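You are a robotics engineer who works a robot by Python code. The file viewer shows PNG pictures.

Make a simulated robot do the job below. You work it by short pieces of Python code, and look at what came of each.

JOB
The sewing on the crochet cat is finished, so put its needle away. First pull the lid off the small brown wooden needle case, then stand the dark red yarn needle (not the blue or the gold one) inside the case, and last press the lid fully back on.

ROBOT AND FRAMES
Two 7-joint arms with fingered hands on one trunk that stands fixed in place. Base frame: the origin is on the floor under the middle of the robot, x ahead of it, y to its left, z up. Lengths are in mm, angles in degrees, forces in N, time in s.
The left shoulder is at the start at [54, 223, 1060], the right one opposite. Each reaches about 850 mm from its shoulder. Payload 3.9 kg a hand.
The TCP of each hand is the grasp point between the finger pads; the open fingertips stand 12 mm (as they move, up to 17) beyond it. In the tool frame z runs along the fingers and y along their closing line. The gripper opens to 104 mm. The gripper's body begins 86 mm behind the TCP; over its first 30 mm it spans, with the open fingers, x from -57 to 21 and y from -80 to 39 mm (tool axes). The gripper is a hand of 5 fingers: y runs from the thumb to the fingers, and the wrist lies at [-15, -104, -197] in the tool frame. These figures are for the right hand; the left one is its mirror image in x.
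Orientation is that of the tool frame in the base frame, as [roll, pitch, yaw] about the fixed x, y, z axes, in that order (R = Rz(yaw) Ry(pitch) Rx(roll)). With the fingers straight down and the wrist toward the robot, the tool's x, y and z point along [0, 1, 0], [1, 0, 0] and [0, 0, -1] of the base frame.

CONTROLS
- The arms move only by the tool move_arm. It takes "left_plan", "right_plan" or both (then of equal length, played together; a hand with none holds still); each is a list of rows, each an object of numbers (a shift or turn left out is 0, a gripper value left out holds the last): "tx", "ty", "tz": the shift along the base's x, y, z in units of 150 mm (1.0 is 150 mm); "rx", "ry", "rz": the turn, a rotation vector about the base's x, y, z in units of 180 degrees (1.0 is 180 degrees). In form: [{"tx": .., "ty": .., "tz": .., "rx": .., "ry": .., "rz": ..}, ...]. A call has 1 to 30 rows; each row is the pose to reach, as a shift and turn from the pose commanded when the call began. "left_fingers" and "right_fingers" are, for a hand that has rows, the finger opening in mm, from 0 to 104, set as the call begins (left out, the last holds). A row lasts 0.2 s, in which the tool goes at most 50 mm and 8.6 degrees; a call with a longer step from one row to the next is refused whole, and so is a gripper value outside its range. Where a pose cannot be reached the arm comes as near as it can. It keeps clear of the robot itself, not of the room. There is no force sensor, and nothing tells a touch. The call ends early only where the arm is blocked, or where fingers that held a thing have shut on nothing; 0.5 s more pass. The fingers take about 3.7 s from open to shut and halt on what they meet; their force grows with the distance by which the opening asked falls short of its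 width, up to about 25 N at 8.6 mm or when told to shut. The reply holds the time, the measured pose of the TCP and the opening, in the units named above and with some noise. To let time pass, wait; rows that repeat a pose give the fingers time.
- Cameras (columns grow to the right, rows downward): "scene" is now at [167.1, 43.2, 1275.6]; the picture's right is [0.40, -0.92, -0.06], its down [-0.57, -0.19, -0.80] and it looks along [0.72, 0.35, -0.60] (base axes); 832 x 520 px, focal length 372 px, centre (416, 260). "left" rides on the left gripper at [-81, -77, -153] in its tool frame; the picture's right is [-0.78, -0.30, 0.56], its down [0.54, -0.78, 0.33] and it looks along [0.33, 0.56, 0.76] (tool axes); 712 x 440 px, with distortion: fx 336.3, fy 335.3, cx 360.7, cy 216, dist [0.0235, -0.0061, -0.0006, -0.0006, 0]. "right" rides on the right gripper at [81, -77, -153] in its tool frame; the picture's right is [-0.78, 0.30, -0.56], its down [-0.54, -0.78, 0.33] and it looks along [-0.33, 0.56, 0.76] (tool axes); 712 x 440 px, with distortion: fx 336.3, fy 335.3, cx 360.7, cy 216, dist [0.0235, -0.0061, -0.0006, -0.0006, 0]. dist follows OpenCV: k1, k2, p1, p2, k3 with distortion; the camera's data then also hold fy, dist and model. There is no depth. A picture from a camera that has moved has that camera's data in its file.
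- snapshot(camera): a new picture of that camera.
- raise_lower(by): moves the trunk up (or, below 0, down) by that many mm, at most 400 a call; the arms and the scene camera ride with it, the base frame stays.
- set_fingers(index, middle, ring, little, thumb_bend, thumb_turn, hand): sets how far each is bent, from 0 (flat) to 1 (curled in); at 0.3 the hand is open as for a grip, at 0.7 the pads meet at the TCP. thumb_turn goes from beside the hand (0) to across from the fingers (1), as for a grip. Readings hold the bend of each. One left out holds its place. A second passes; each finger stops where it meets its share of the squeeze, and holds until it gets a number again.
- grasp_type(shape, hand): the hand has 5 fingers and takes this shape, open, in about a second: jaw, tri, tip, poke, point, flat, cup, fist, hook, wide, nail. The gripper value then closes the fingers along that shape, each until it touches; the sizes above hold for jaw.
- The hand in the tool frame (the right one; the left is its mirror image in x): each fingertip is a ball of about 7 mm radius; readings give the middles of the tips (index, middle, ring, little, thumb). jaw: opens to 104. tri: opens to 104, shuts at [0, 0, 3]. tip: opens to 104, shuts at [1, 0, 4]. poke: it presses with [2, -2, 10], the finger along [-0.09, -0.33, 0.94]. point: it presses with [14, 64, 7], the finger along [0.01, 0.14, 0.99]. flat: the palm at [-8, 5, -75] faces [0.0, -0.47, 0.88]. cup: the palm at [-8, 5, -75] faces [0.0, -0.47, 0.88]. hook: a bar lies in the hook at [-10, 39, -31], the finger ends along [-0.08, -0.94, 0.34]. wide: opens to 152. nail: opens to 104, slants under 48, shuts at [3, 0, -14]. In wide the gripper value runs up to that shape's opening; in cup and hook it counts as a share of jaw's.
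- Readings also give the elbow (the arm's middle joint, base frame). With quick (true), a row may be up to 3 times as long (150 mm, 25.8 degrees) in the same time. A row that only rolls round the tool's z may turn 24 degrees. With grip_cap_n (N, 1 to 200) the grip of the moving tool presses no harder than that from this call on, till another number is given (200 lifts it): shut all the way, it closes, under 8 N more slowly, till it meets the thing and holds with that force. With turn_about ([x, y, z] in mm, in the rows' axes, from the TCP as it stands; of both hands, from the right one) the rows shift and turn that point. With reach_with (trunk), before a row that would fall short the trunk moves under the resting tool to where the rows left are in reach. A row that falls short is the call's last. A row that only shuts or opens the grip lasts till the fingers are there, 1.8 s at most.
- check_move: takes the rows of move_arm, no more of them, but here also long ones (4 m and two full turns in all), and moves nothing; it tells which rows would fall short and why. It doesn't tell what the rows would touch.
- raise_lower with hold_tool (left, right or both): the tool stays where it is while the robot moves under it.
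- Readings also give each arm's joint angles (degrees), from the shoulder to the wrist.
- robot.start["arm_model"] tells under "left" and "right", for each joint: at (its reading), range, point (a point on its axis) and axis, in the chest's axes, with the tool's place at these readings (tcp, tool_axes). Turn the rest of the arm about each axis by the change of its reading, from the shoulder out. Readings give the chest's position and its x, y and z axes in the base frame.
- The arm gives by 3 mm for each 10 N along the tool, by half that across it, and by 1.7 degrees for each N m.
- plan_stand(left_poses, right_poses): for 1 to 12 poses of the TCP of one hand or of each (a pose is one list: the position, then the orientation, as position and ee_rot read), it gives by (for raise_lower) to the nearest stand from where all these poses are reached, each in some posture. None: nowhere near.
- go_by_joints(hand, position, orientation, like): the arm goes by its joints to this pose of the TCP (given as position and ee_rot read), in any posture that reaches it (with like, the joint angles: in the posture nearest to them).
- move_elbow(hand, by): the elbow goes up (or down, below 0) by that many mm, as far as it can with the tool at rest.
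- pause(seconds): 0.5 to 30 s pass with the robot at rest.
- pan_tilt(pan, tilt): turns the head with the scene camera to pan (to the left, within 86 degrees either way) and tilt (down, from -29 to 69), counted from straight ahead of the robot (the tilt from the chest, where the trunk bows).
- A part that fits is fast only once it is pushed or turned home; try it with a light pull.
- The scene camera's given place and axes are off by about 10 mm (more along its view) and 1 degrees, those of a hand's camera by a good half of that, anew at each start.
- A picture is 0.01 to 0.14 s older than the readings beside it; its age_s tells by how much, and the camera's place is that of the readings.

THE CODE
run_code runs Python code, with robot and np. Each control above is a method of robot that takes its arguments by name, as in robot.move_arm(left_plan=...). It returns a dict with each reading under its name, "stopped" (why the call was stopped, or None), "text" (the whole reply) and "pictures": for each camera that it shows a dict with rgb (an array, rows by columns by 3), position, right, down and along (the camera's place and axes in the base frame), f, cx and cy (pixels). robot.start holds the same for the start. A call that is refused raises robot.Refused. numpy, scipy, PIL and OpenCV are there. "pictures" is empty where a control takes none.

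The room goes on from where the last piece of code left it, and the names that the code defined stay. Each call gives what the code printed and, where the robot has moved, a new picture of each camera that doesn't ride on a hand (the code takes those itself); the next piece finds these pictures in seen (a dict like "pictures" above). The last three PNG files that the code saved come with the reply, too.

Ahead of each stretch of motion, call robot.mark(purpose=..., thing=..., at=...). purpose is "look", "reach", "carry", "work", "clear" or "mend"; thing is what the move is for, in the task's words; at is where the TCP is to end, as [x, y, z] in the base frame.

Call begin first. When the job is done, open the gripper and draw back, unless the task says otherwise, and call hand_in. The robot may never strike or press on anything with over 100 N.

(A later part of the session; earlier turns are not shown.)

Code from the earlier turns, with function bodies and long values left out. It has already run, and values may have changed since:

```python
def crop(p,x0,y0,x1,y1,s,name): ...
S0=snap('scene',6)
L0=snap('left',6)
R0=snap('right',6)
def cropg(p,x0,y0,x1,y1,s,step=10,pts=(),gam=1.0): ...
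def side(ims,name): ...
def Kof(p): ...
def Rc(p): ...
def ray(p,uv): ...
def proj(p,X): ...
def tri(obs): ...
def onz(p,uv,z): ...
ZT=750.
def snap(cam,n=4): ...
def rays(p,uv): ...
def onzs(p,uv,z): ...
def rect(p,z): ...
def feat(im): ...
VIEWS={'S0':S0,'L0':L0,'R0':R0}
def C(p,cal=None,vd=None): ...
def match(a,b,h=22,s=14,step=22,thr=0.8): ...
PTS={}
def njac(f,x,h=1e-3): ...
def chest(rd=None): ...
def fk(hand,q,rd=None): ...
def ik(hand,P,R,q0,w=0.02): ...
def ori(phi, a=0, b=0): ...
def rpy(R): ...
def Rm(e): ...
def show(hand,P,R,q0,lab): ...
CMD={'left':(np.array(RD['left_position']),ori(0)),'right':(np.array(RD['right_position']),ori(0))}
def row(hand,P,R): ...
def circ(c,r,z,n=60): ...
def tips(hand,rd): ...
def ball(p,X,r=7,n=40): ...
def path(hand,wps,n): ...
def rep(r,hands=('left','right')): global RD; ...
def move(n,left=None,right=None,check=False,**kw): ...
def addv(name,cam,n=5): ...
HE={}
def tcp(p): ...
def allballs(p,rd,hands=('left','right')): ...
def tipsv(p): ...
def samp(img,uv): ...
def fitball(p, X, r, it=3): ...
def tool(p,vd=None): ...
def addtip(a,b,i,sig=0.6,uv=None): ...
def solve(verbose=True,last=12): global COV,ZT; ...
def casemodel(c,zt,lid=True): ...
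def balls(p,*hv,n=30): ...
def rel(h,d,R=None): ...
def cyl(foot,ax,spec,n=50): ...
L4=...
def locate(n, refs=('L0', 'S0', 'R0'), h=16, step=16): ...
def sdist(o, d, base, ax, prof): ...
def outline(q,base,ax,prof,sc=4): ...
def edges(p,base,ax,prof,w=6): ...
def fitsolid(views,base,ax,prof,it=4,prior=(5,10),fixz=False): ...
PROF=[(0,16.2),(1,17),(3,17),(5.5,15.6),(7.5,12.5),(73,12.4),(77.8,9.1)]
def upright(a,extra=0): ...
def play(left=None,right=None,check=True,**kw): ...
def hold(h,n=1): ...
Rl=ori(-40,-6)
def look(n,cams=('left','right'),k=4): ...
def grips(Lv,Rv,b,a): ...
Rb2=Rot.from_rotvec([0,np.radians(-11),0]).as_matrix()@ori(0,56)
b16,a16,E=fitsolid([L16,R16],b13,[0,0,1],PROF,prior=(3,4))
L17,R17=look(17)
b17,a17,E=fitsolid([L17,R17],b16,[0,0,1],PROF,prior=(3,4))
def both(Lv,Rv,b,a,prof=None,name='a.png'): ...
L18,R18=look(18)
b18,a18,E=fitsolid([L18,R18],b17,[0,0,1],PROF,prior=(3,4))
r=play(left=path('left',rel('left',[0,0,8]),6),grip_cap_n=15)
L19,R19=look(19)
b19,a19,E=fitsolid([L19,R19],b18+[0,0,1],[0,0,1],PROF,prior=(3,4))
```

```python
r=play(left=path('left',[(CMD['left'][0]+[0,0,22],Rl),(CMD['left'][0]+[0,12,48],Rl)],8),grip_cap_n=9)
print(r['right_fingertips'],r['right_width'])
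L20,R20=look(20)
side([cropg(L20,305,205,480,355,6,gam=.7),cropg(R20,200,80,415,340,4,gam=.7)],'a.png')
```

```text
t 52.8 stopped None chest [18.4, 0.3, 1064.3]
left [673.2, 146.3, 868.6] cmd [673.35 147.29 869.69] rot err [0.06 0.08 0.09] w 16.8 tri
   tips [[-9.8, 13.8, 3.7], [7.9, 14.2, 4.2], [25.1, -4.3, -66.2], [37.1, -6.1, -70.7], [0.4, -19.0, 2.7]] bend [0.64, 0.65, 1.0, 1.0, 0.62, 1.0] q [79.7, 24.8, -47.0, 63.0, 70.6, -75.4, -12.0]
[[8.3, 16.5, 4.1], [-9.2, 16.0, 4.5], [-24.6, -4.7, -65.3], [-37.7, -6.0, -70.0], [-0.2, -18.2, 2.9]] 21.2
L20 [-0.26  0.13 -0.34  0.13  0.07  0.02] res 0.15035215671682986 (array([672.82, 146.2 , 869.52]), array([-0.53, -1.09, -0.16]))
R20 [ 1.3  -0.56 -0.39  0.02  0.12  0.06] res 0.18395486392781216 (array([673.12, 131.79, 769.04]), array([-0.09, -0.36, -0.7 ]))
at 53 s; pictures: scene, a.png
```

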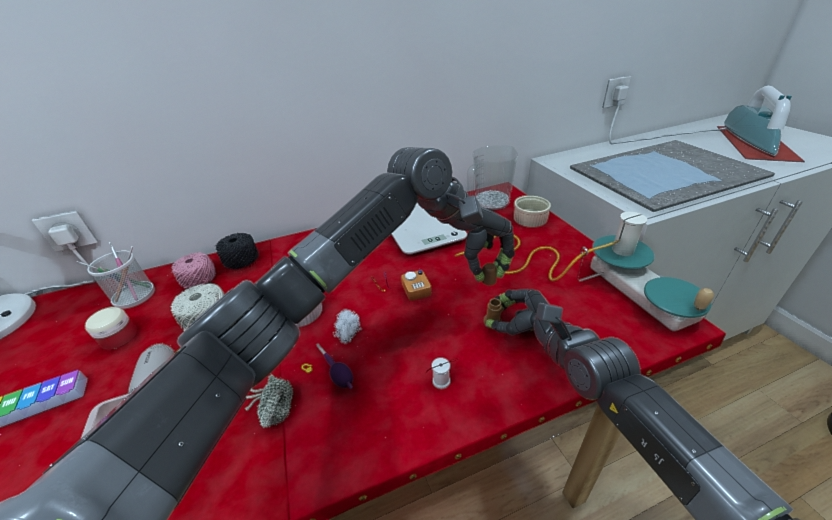

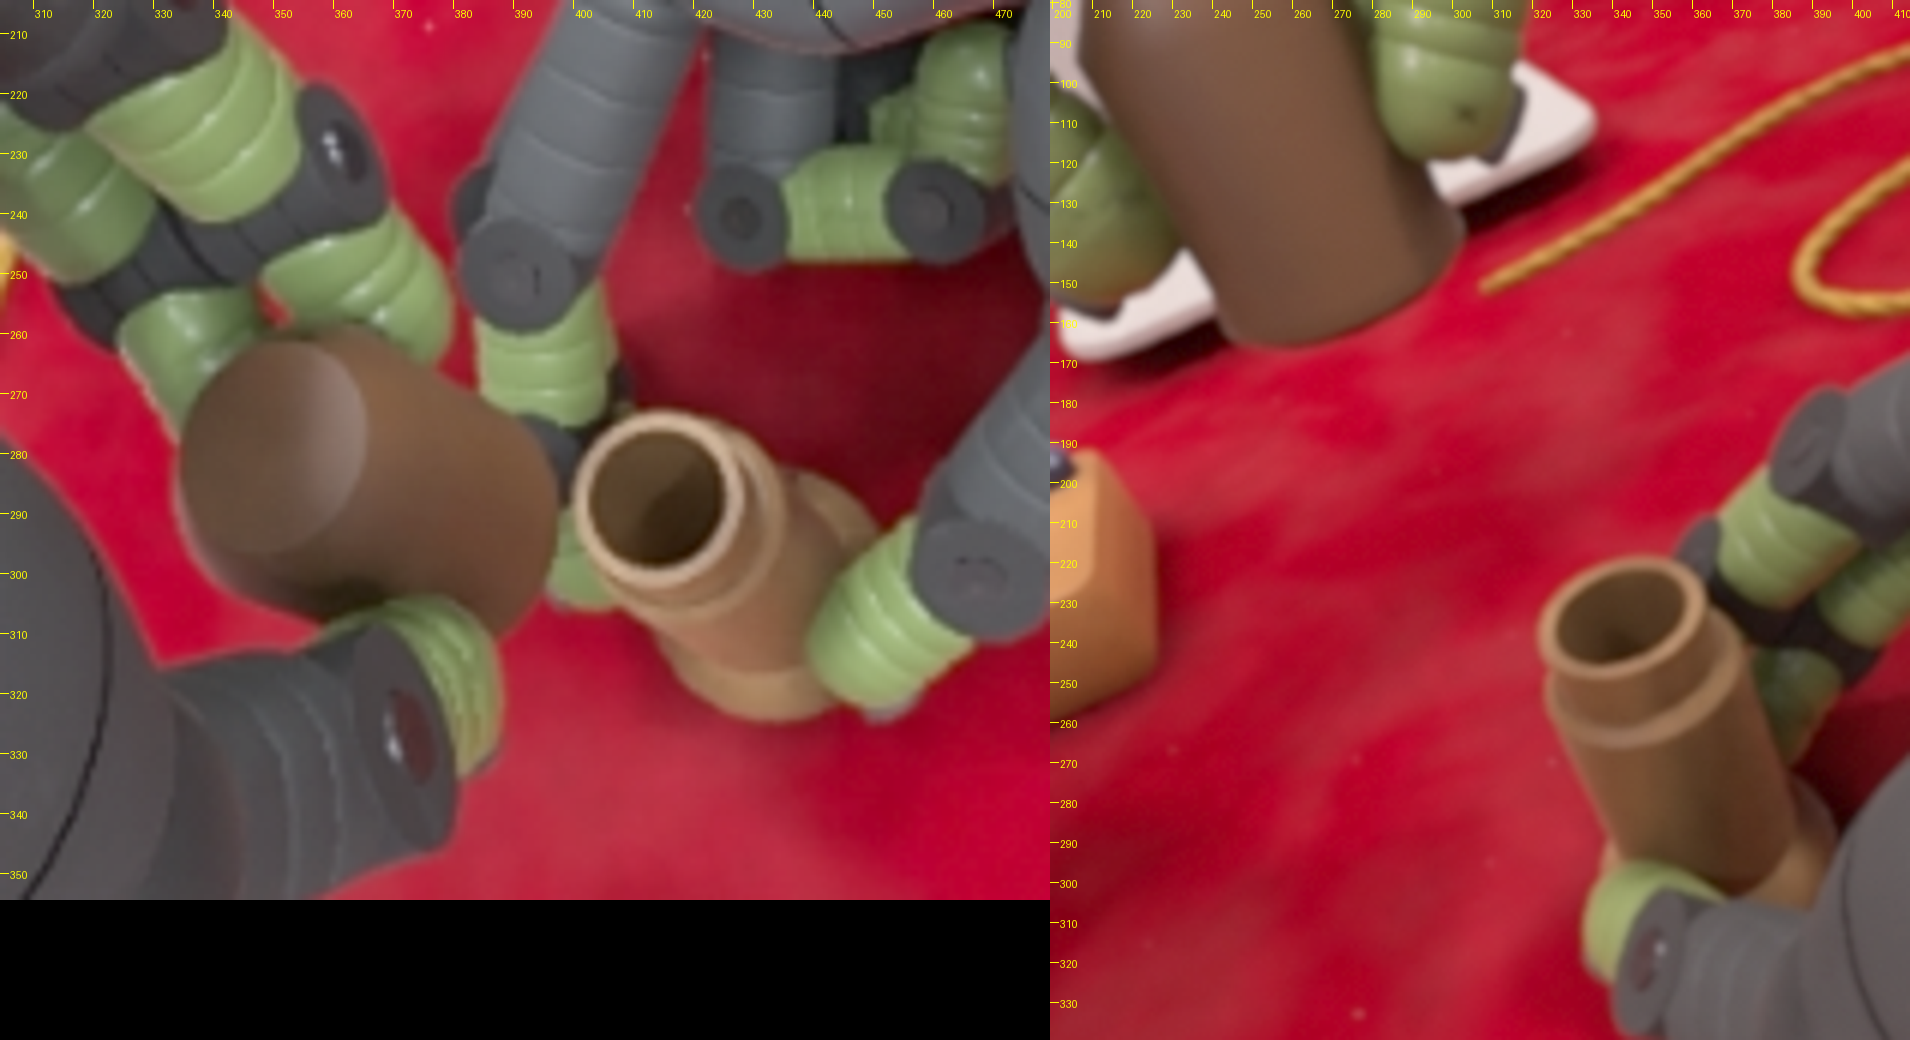

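```python
rim,e=tri([(C(L20),(414.3,287.2)),(C(R20),(342.5,233.3))]);print('rim',rim,e,rim[2]-ZT)
PLID=[(0,12.0),(0.6,12.4),(29.5,12.4),(34.3,9.1)]
P,R=tool(L20);bl_,al_,E=fitsolid([L20,R20],P+R@[-1,0,3.3]-[0,0,17],[0,0,1],PLID,prior=(3,4))
print('lid in tool',R.T@(bl_-P),R.T@al_)
M=np.vstack([circ(rim,10,rim[2]),circ(rim,8.2,rim[2])])
side([cropg(L20,305,235,460,335,6,pts=np.vstack([proj(C(L20),M),outline(C(L20),bl_,al_,PLID)[0]]),gam=.7),cropg(R20,170,40,415,280,4,pts=np.vstack([proj(C(R20),M),outline(C(R20),bl_,al_,PLID)[0]]),gam=.7)],'a.png')
sp=tri([(C(VIEWS[v]),uv) for v,uv in PTS['spool']])[0]
zn=sp[2]+0.6
for nm,u,v in (('eye',(458,358),(545.6,153.6)),('edge1',(449.3,361.2),(542,167)),('edge2',(431.8,368),(536.2,188.3)),('tip',(425,373),(536.3,201))):
    print(nm,onz(C(S0),u,zn),onz(C(L0),v,zn))
M=np.vstack([circ(sp,14.5,sp[2]),circ(sp,14.5,ZT+2)])
side([cropg(L4,620,330,712,440,9,pts=proj(C(L4),M),gam=.8),cropg(L0,515,148,570,208,14,pts=proj(C(L0),M))],'b.png')
def vcam(hand,P,R):
    p=dict(L0 if hand=='left' else R0);p['name']=None;p['position']=np.array(P)+R@HE[hand][0];p['right'],p['down'],p['along']=(R@HE[hand][1]).T;return C(p)
for P_,psi in (([650,270,870],-40),([640,270,870],-60),([640,280,860],-75),([660,260,860],-75),([660,260,850],-90),([620,260,850],-60)):
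    q=vcam('left',P_,ori(psi,-6));print(P_,psi,q['position'],proj(q,[[533,161,794],rim,rim+[0,0,60]]).round(0).tolist())
```

```text
rim [673.16 130.69 802.56] [0.0, 0.0] 52.67221831398979
fit [671.21 144.78 850.21] axis deg [-0.4   0.76 57.29] n [36, 42] res 0.06 0.01 sd [0.12 0.15 0.09 0.36 0.36]
lid in tool [-0.05 -0.33 19.43] [-0.1  -0.01 -0.99]
eye [537.73 156.1  793.6 ] [538.29 155.4  793.6 ]
edge1 [526.94 166.89 793.6 ] [525.82 167.63 793.6 ]
edge2 [505.03 187.9  793.6 ] [506.43 186.81 793.6 ]
tip [492.68 194.24 793.6 ] [492.91 195.14 793.6 ]
[650, 270, 870] -40 [ 554.03  268.17 1026.5 ] [[670.0, 220.0], [454.0, 135.0], [431.0, 83.0]]
[640, 270, 870] -60 [ 549.19  301.1  1026.5 ] [[577.0, 159.0], [387.0, 146.0], [355.0, 102.0]]
[640, 280, 860] -75 [ 560.34  333.55 1016.5 ] [[518.0, 119.0], [345.0, 150.0], [306.0, 107.0]]
[660, 260, 860] -75 [ 580.34  313.55 1016.5 ] [[558.0, 129.0], [366.0, 159.0], [329.0, 116.0]]
[660, 260, 850] -90 [ 596.91  332.34 1006.5 ] [[498.0, 106.0], [328.0, 174.0], [283.0, 133.0]]
[620, 260, 850] -60 [ 529.19  291.1  1006.5 ] [[542.0, 160.0], [355.0, 147.0], [315.0, 100.0]]
at 53 s; pictures: a.png, b.png
```

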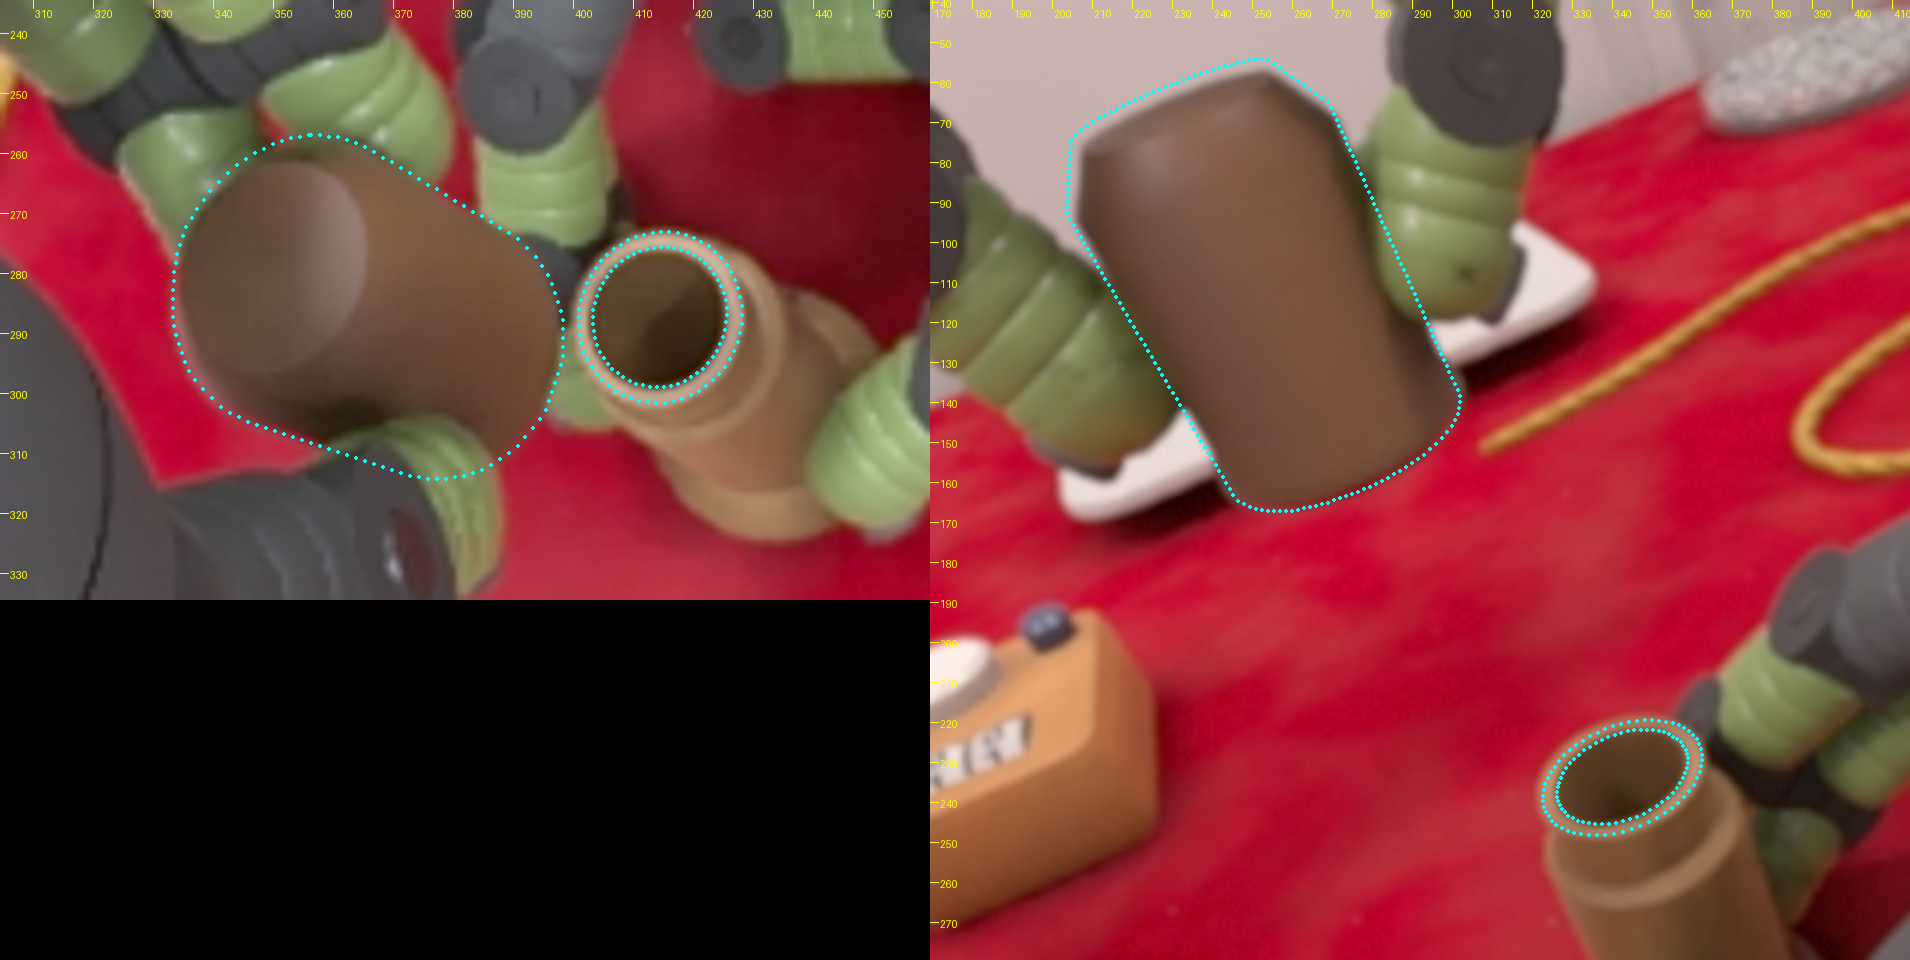

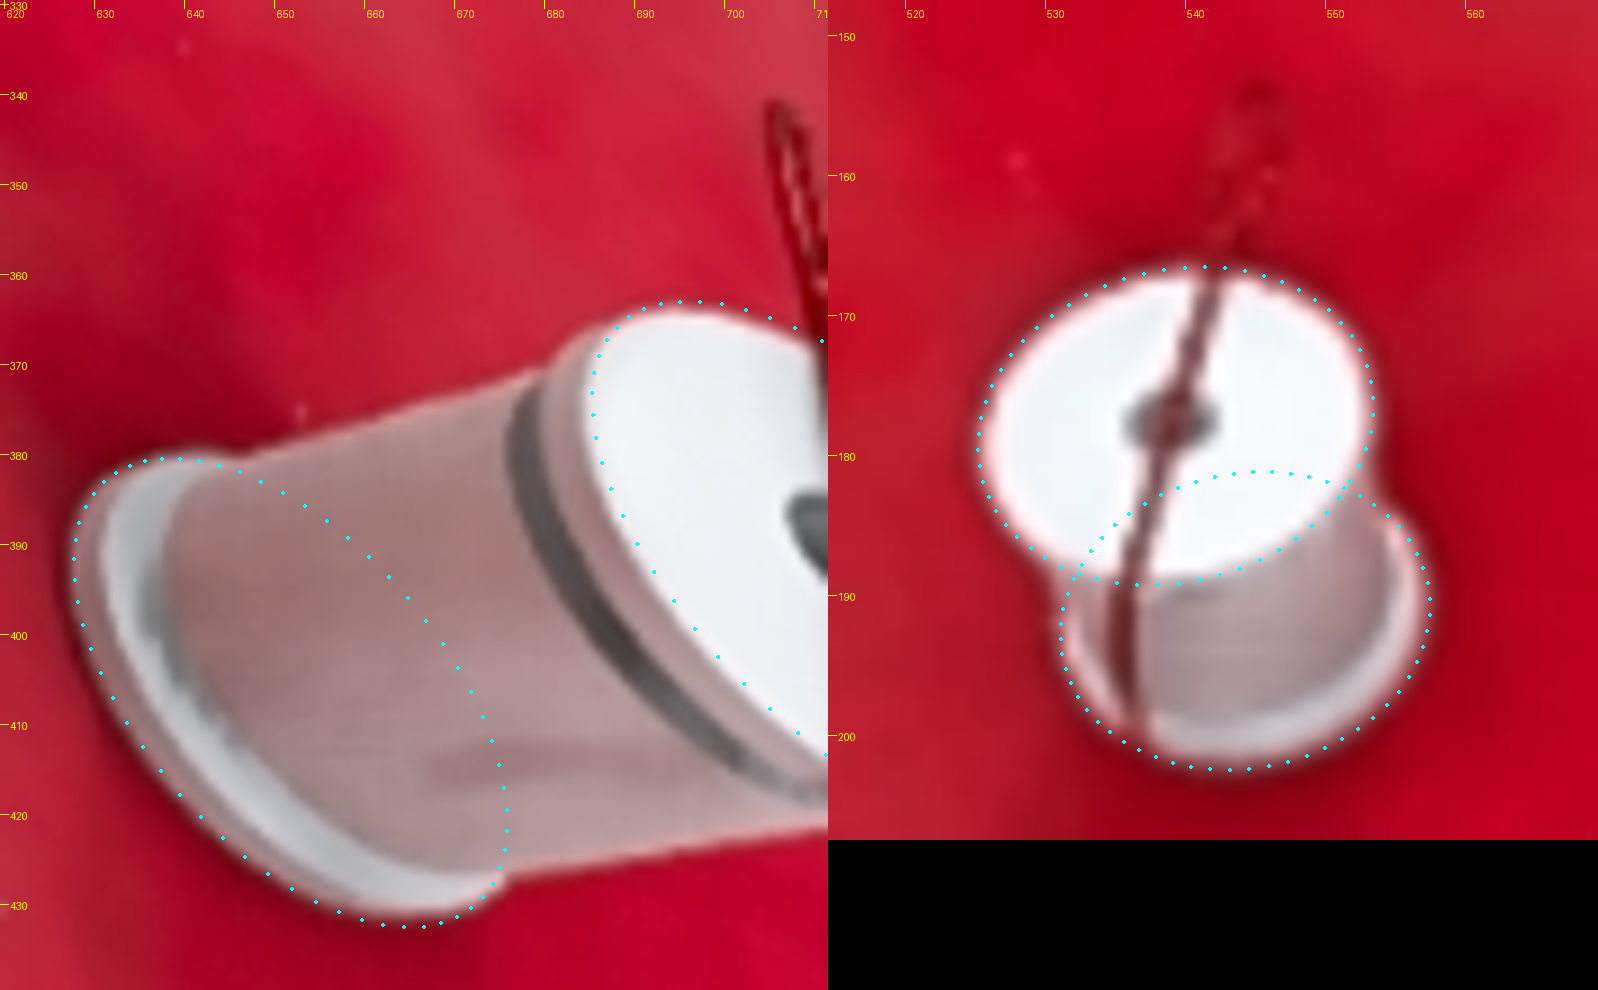

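```python
LIDT=(tool(L20)[1].T@(bl_-tool(L20)[0]),tool(L20)[1].T@al_)
Rn=ori(45.5,37);GN=np.array([0.2,-0.4,3.5])
pinch=np.array([533.0,160.9,794.1]);pn=pinch-Rn@GN
pre=pn-22*Rn[:,2]+[0,0,10]
print(robot.check_move(right_plan=[row('right',*s) for s in [([660,75,820],ori(5,50)),(pre,Rn),(pn,Rn),(pn+[0,0,60],Rn),([673,133,875],ori(65,-53)),([673,133,822],ori(65,-53))]])['text'])
robot.mark(purpose='clear',thing='needle case',at=[660,75,820])
r=play(right=hold('right',1),right_fingers=42)
r=play(right=path('right',[(CMD['right'][0]+[-2,-28,16],Rb2),([660,75,820],ori(5,50))],7),left=path('left',[([640,285,850],ori(-52,-6))],8))
L21,R21=look(21)
crop(L21,0,0,712,440,2,'l.png');crop(R21,0,0,712,440,2,'r.png')
```

```text
every row is in reach
right fingertips at the last pose, as now bent (base frame): [[679.0, 149.0, 813.0], [688.0, 144.0, 826.0], [638.0, 145.0, 881.0], [640.0, 141.0, 893.0], [667.0, 115.0, 820.0]]
t 54.6 stopped None chest [18.5, 0.3, 1064.3]
right [674.5, 132.6, 768.7] cmd [673.22 132.15 769.74] rot err [0.07 0.24 0.1 ] w 42.4 tri
   tips [[9.2, 27.1, 4.5], [-8.5, 28.3, 4.1], [-25.7, -7.6, -56.6], [-37.0, -9.1, -63.4], [-1.3, -29.3, 3.2]] bend [0.54, 0.54, 0.96, 0.97, 0.53, 1.0] q [61.5, 5.7, -60.2, 58.8, -130.7, 17.7, -124.1]
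t 56.6 stopped None chest [18.4, 0.7, 1064.0]
left [640.4, 282.0, 848.5] cmd [640. 285. 850.] rot err [0.08 0.06 0.29] w 16.7 tri
   tips [[-9.8, 13.8, 3.7], [7.9, 14.2, 4.2], [25.1, -4.3, -66.2], [37.1, -6.1, -70.7], [0.4, -19.0, 2.7]] bend [0.64, 0.65, 1.0, 1.0, 0.62, 1.0] q [76.3, 37.0, -41.6, 58.3, 83.9, -82.6, -39.1]
right [661.2, 74.8, 818.5] cmd [660.  75. 820.] rot err [0.08 0.26 0.01] w 42.4 tri
   tips [[9.2, 27.1, 4.5], [-8.5, 28.3, 4.1], [-24.5, -7.0, -54.5], [-35.4, -8.4, -61.2], [-1.3, -29.3, 3.2]] bend [0.54, 0.54, 0.95, 0.96, 0.53, 1.0] q [70.6, 15.9, -62.6, 68.9, -113.7, 37.4, -126.4]
L21 [-1.37 -1.32  0.15  0.13 -0.01  0.08] res 0.13896640182162884 (array([640.79, 281.64, 849.12]), array([ 0.79, -3.36, -0.88]))
R21 [ 0.27  0.49 -0.55 -0.03  0.05 -0.01] res 0.12938188843461296 (array([659.04,  75.07, 819.2 ]), array([-0.96,  0.07, -0.8 ]))
at 57 s; pictures: scene, l.png, r.png
```

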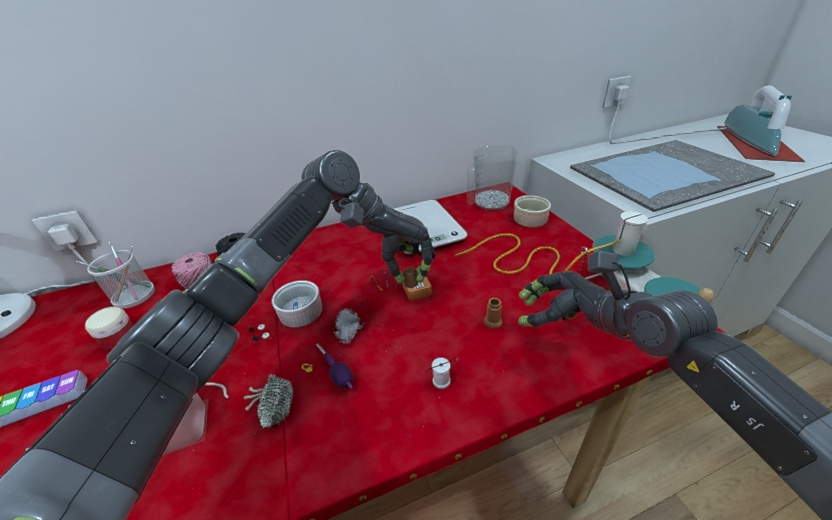

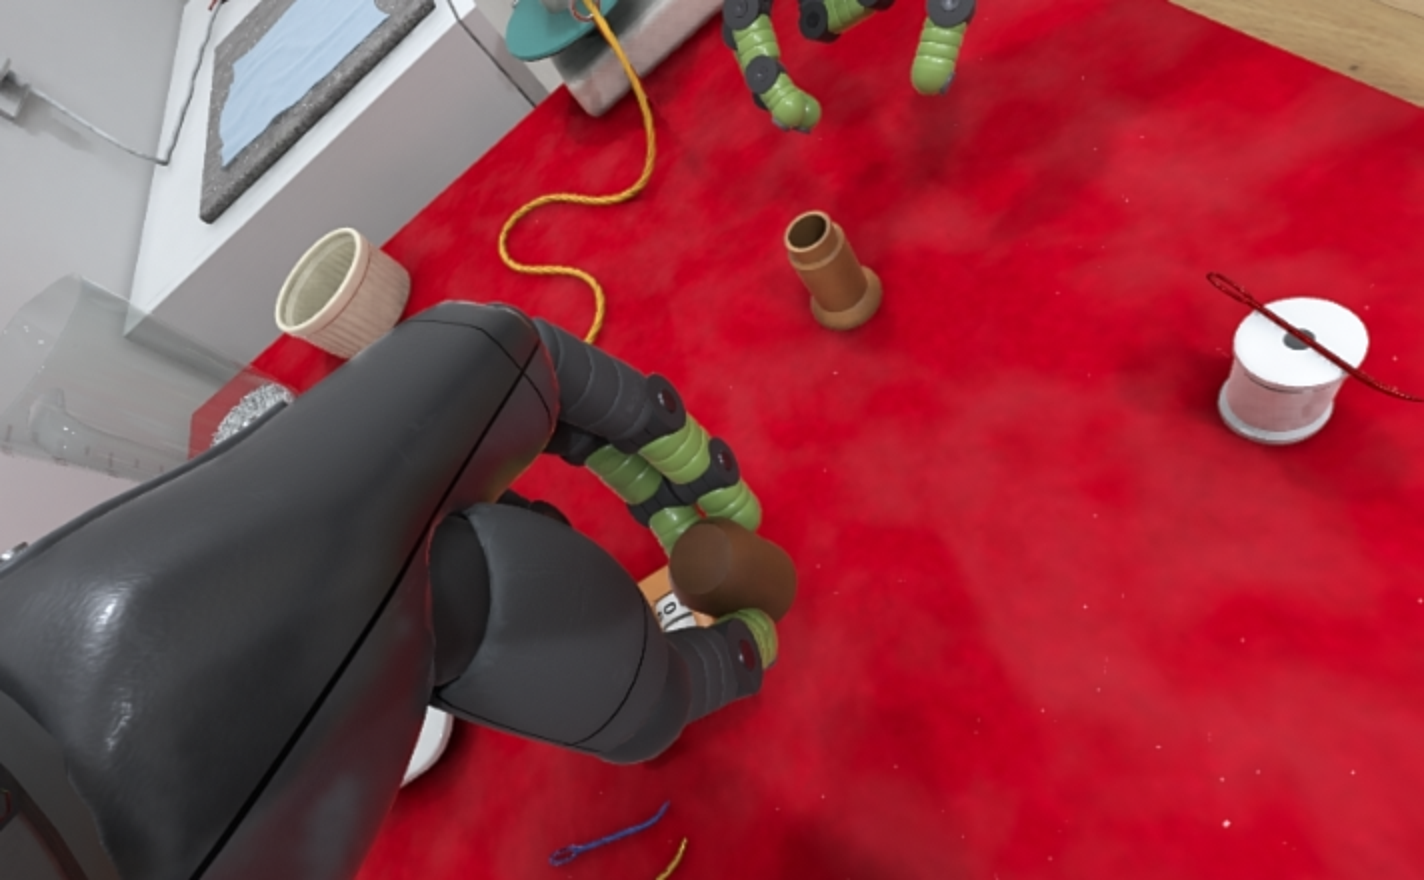

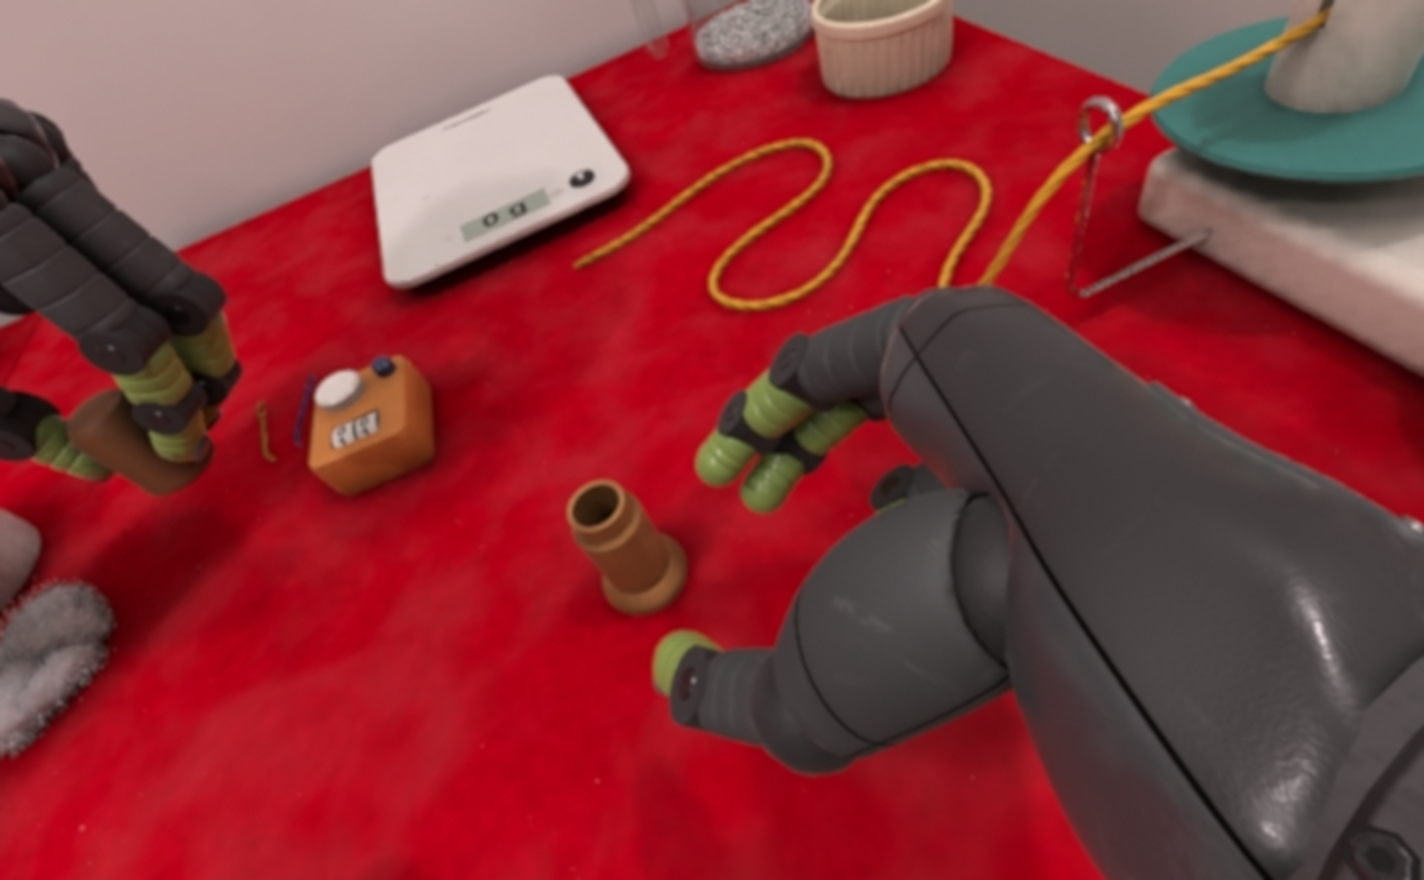

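```python
PBODY=[(0,16.2),(1,17),(3,17),(5.5,15.6),(7.5,12.5),(42,12.4),(43.2,10.2),(52.7,10.2)]
bb,ab,E=fitsolid([L21,R21],[673.2,132,ZT],[0,0,1],PBODY,prior=(3,1))
CMD['right']=(CMD['right'][0]+[-0.5,0,-0.7],CMD['right'][1])
robot.mark(purpose='reach',thing='dark red yarn needle',at=[float(v) for v in pn])
r=robot.grasp_type(shape='tip',hand='right')
r=play(right=path('right',[([600,105,845],ori(26,43)),(pre,Rn)],15),right_fingers=15,grip_cap_n=5)
L22,R22,S22=look(22,('left','right','scene'),6)
crop(R22,0,0,712,440,2,'r.png')
N=np.array([[538,155.7,794.1],[533.0,160.9,794.1],[526.4,167.2,794.1],[505.7,187.3,794.1],[492.8,194.7,794.1]])
M=np.vstack([circ(sp,14.3,sp[2]),N])
side([cropg(L22,520,50,712,230,5,pts=np.vstack([proj(C(L22),M),balls(L22,R22)]),gam=.8),cropg(R22,220,230,400,410,5,pts=np.vstack([proj(C(R22),M),balls(R22,R22)]),gam=.8)],'a.png')
```

```text
fit [674.1  132.28 749.6 ] axis deg [-0.02  0.15 57.3 ] n [101, 116] res 0.12 0.04 sd [0.05 0.05 0.05 0.1  0.09]
t 61.3 stopped None chest [17.9, 2.6, 1064.6]
right [544.2, 150.8, 826.0] cmd [544.34 150.32 824.34] rot err [0.07 0.07 0.1 ] w 12.8 tip
   tips [[-0.3, 14.5, 4.3], [-9.8, -4.0, -46.8], [-24.5, -7.0, -54.5], [-35.4, -8.4, -61.2], [0.0, -14.3, 2.6]] bend [0.63, 0.93, 0.95, 0.96, 0.65, 1.0] q [76.1, 6.3, -65.0, 65.1, -90.4, 57.1, -168.3]
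L22 [-1.37 -1.25  0.27  0.13 -0.01  0.07] res 0.13348290614012434 (array([640.95, 281.48, 848.9 ]), array([ 0.95, -3.52, -1.1 ]))
R22 [ 1.   -0.45  0.25 -0.01  0.15  0.03] res 0.16554225600707675 (array([543.44, 150.56, 825.74]), array([-0.9 ,  0.24,  1.39]))
S22 [-0.12  0.22  0.    0.04  0.02 -0.  ] res 0.12364335349361594
at 61 s; pictures: scene, r.png, a.png
```

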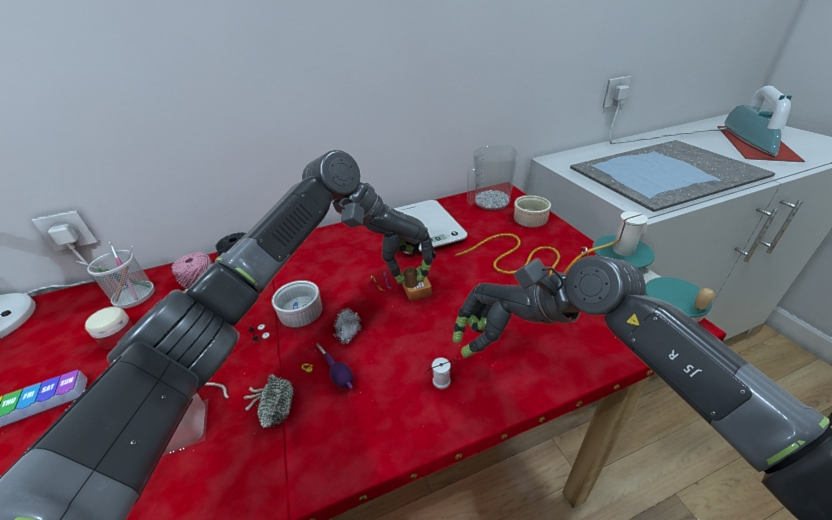

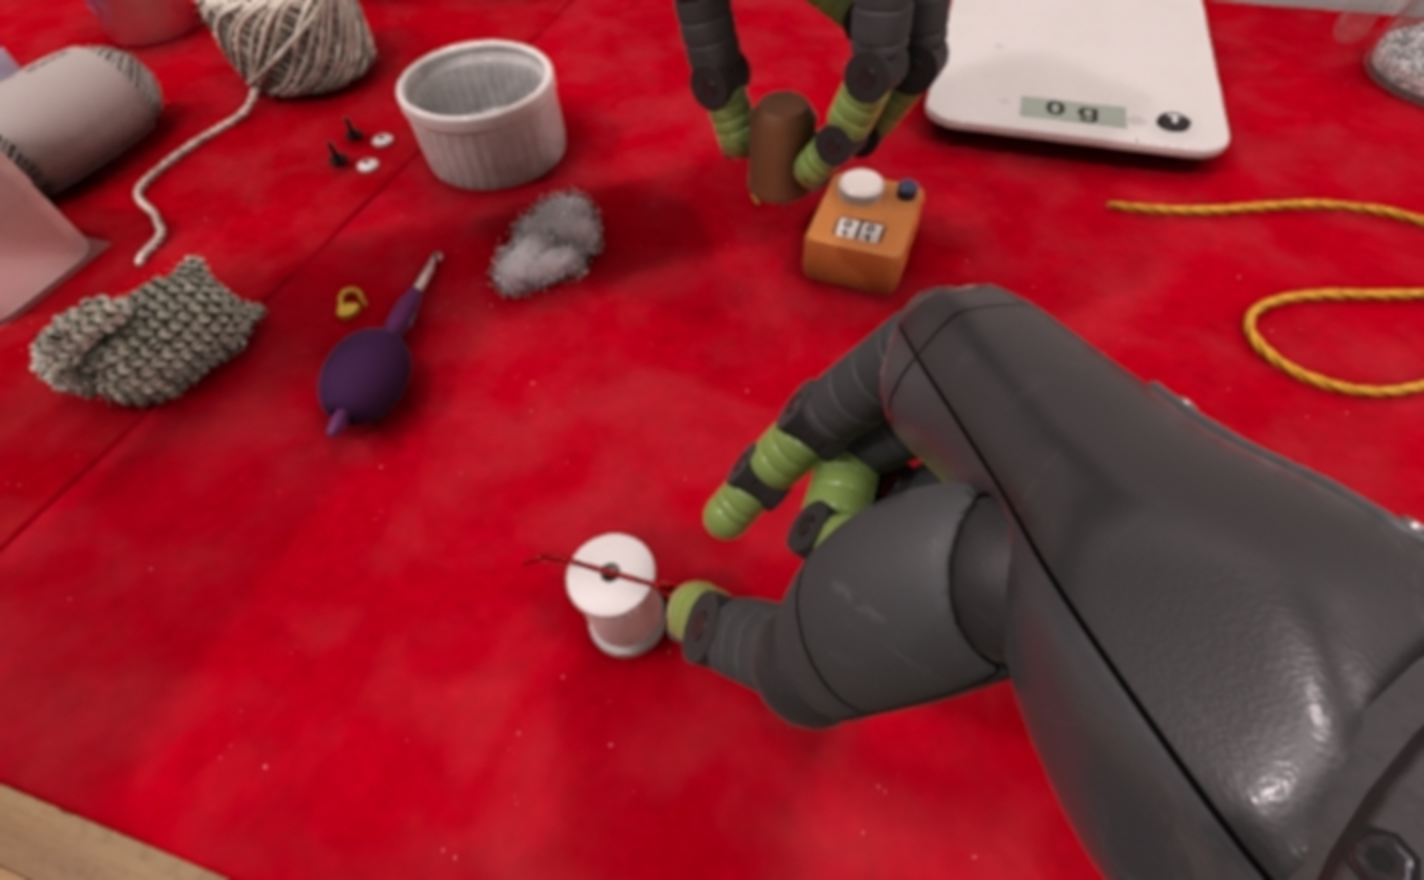

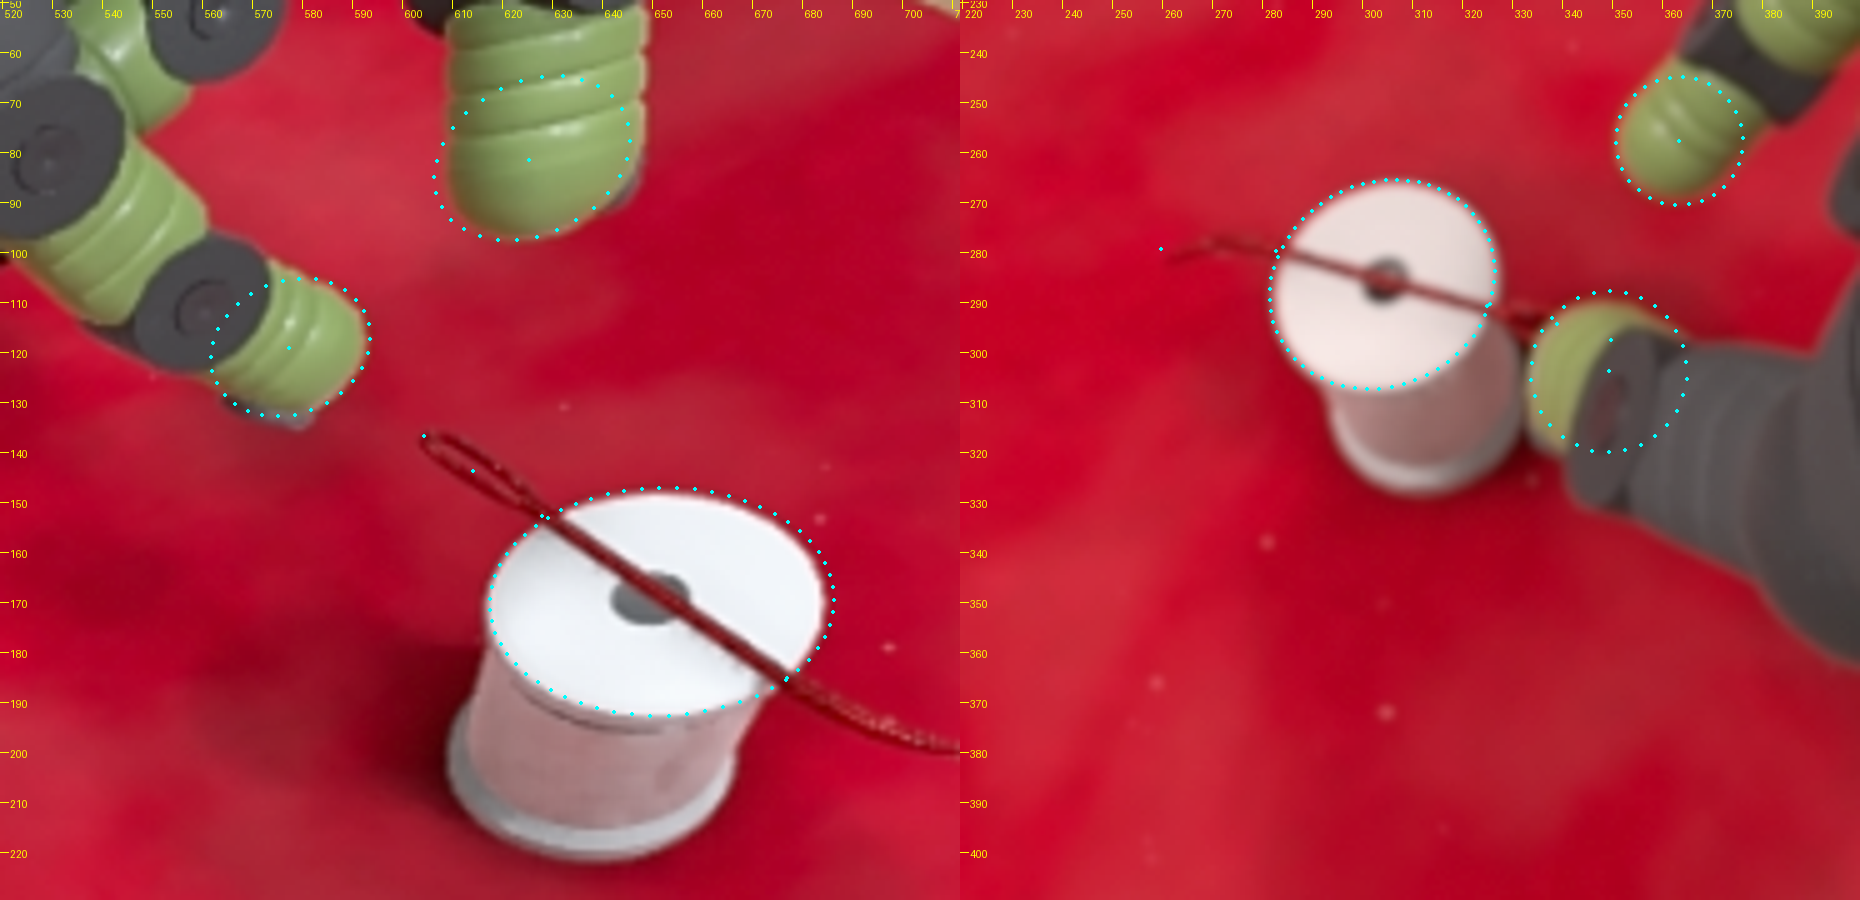

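```python
def tips3(Lv,Rv,idx=(0,4),extra=()):
    P,R=tool(Rv);out=[]
    for i in idx:
        X=P+R@np.array(Rv['rd']['right_fingertips'][i]);rr=7.9 if i==4 else 7.1
        ob=[(p,fitball(p,X,rr)) for p in (Lv,Rv)];ob=[(C(p),o[0]) for p,o in ob if o is not None]
        if len(ob)<2: print('tip',i,'not seen twice');out.append(X);continue
        Y,e=tri(ob);print('tip',i,Y,e,'tool',R.T@(Y-P));out.append(Y)
    return np.array(out)
T=tips3(L22,R22);P,R=tool(R22)
hole,e=tri([(C(L22),(649.6,169.2)),(C(R22),(304.6,285.6))]);print('spool',hole,e)
eye=onz(C(L22),(613.3,143.2),hole[2]+1.0);eend=onz(C(L22),(604,136.3),hole[2]+1.0);e2=onz(C(L22),(677,185),hole[2]+1.0)
print(eye,eend,e2,onz(C(R22),(283,280.3),hole[2]+1),onz(C(R22),(325.5,291),hole[2]+1),np.degrees(np.arctan2(*(e2-eend)[[1,0]])))
mid=0.5*(T.mean(0)+P+R@[0,0,3.5]);print('mid',T.mean(0),P+R@[0,0,3.5])
```

```text
tip 0 [552.01 162.78 821.9 ] [0.1, 0.1] tool [-0.34 14.73  4.53]
tip 4 [531.28 141.33 822.91] [0.1, 0.1] tool [  0.04 -15.11   3.59]
spool [516.53 177.24 792.89] [0.0, 0.0]
[533.4  160.37 793.89] [538.12 155.29 793.89] [505.6  187.17 793.89] [505.7  186.88 793.89] [526.63 167.   793.89] 135.5603295162811
mid [541.65 152.06 822.41] [541.93 152.04 822.95]
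at 61 s; pictures: none, as the robot has not moved
```

```python
pinch=np.array([533.3,160.45,793.9])
r=play(right=path('right',rel('right',pinch-mid+[-0.2,-0.2,0.2]),6))
L23,R23=look(23,k=6)
T=tips3(L23,R23);P,R=tool(R23);print('mid-pinch',T.mean(0)-pinch,P+R@[-0.1,-0.1,3.8]-pinch)
M=np.vstack([circ(hole,14.2,hole[2]),eye,eend])
side([cropg(L23,550,70,690,210,6.5,pts=np.vstack([proj(C(L23),M),balls(L23,R23)]),gam=.8),cropg(R23,270,205,410,345,6.5,pts=np.vstack([proj(C(R23),M),balls(R23,R23)]),gam=.8)],'a.png')
```

```text
t 62.7 stopped None chest [17.9, 2.6, 1064.5]
right [537.3, 158.9, 796.9] cmd [535.65 158.52 795.77] rot err [0.07 0.07 0.1 ] w 12.8 tip
   tips [[-0.3, 14.5, 4.3], [-9.8, -4.0, -46.8], [-24.5, -7.0, -54.5], [-35.4, -8.4, -61.2], [0.0, -14.3, 2.6]] bend [0.63, 0.93, 0.95, 0.96, 0.65, 1.0] q [73.6, 5.2, -66.2, 63.9, -91.5, 54.7, -169.7]
L23 [-0.8  -0.95  1.12  0.05 -0.02  0.1 ] res 0.12515251225601315 (array([640.98, 281.45, 848.83]), array([ 0.98, -3.55, -1.17]))
R23 [ 0.44 -1.54  0.01 -0.    0.08  0.05] res 0.15440883978804654 (array([537.75, 158.96, 797.11]), array([2.1 , 0.44, 1.35]))
tip 0 [546.29 171.26 793.35] [0.1, 0.1] tool [-0.23 14.77  4.51]
tip 4 not seen twice
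mid-pinch [3.15 0.12 0.31] [ 2.8  -0.01  0.12]
at 63 s; pictures: scene, a.png
```

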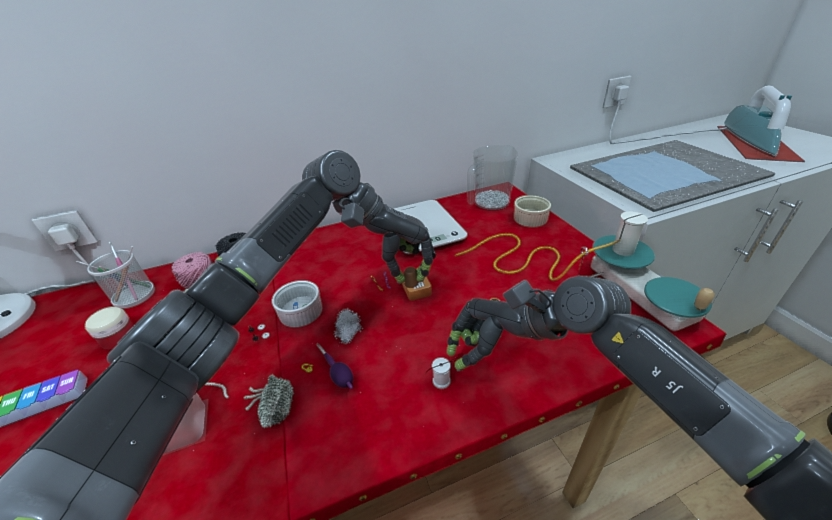

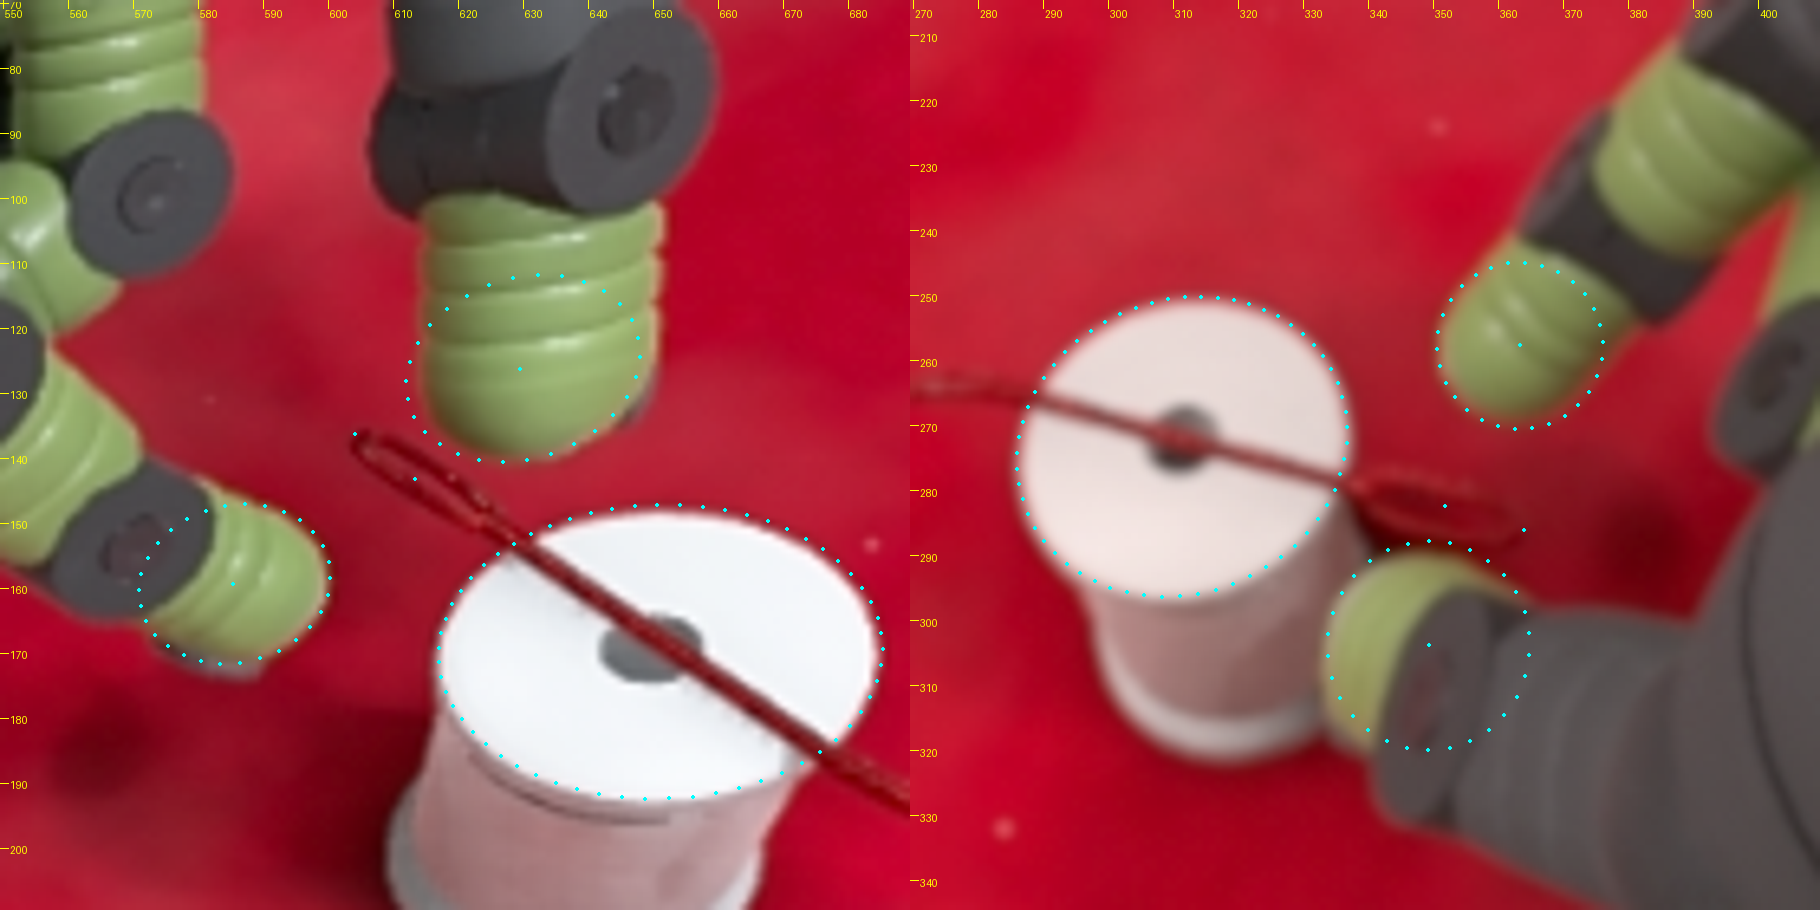

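```python
r=play(right=rel('right',[-2.9,0,0]))
L24,R24=look(24,k=6)
T=tips3(L24,R24);P,R=tool(R24);print('mid-pinch',T.mean(0)-pinch,P+R@[-0.1,0.1,3.9]-pinch)
side([cropg(L24,550,70,690,210,6.5,pts=np.vstack([proj(C(L24),M),balls(L24,R24)]),gam=.8),cropg(R24,270,205,410,345,6.5,pts=np.vstack([proj(C(R24),M),balls(R24,R24)]),gam=.8)],'a.png')
```

```text
t 63.4 stopped None chest [17.8, 2.5, 1064.6]
right [535.3, 156.9, 798.2] cmd [532.75 158.52 795.77] rot err [ 0.08  0.2  -0.04] w 12.8 tip
   tips [[-0.3, 14.5, 4.3], [-9.8, -4.0, -46.8], [-24.5, -7.0, -54.5], [-35.4, -8.4, -61.2], [0.0, -14.3, 2.6]] bend [0.63, 0.93, 0.95, 0.96, 0.65, 1.0] q [73.4, 5.8, -66.4, 65.3, -91.9, 54.5, -168.7]
L24 [-0.79 -0.94  1.19  0.05 -0.02  0.1 ] res 0.11568289348772973 (array([640.93, 281.43, 848.88]), array([ 0.93, -3.57, -1.12]))
R24 [-0.   -0.32  0.3  -0.03  0.07 -0.04] res 0.15973532297332704 (array([534.22, 158.05, 797.4 ]), array([ 1.47, -0.47,  1.64]))
tip 0 [542.83 170.34 793.51] [0.0, 0.0] tool [-0.33 14.8   4.6 ]
tip 4 not seen twice
mid-pinch [-0.36 -0.8   0.53] [-0.63 -0.74  0.33]
at 63 s; pictures: scene, a.png
```

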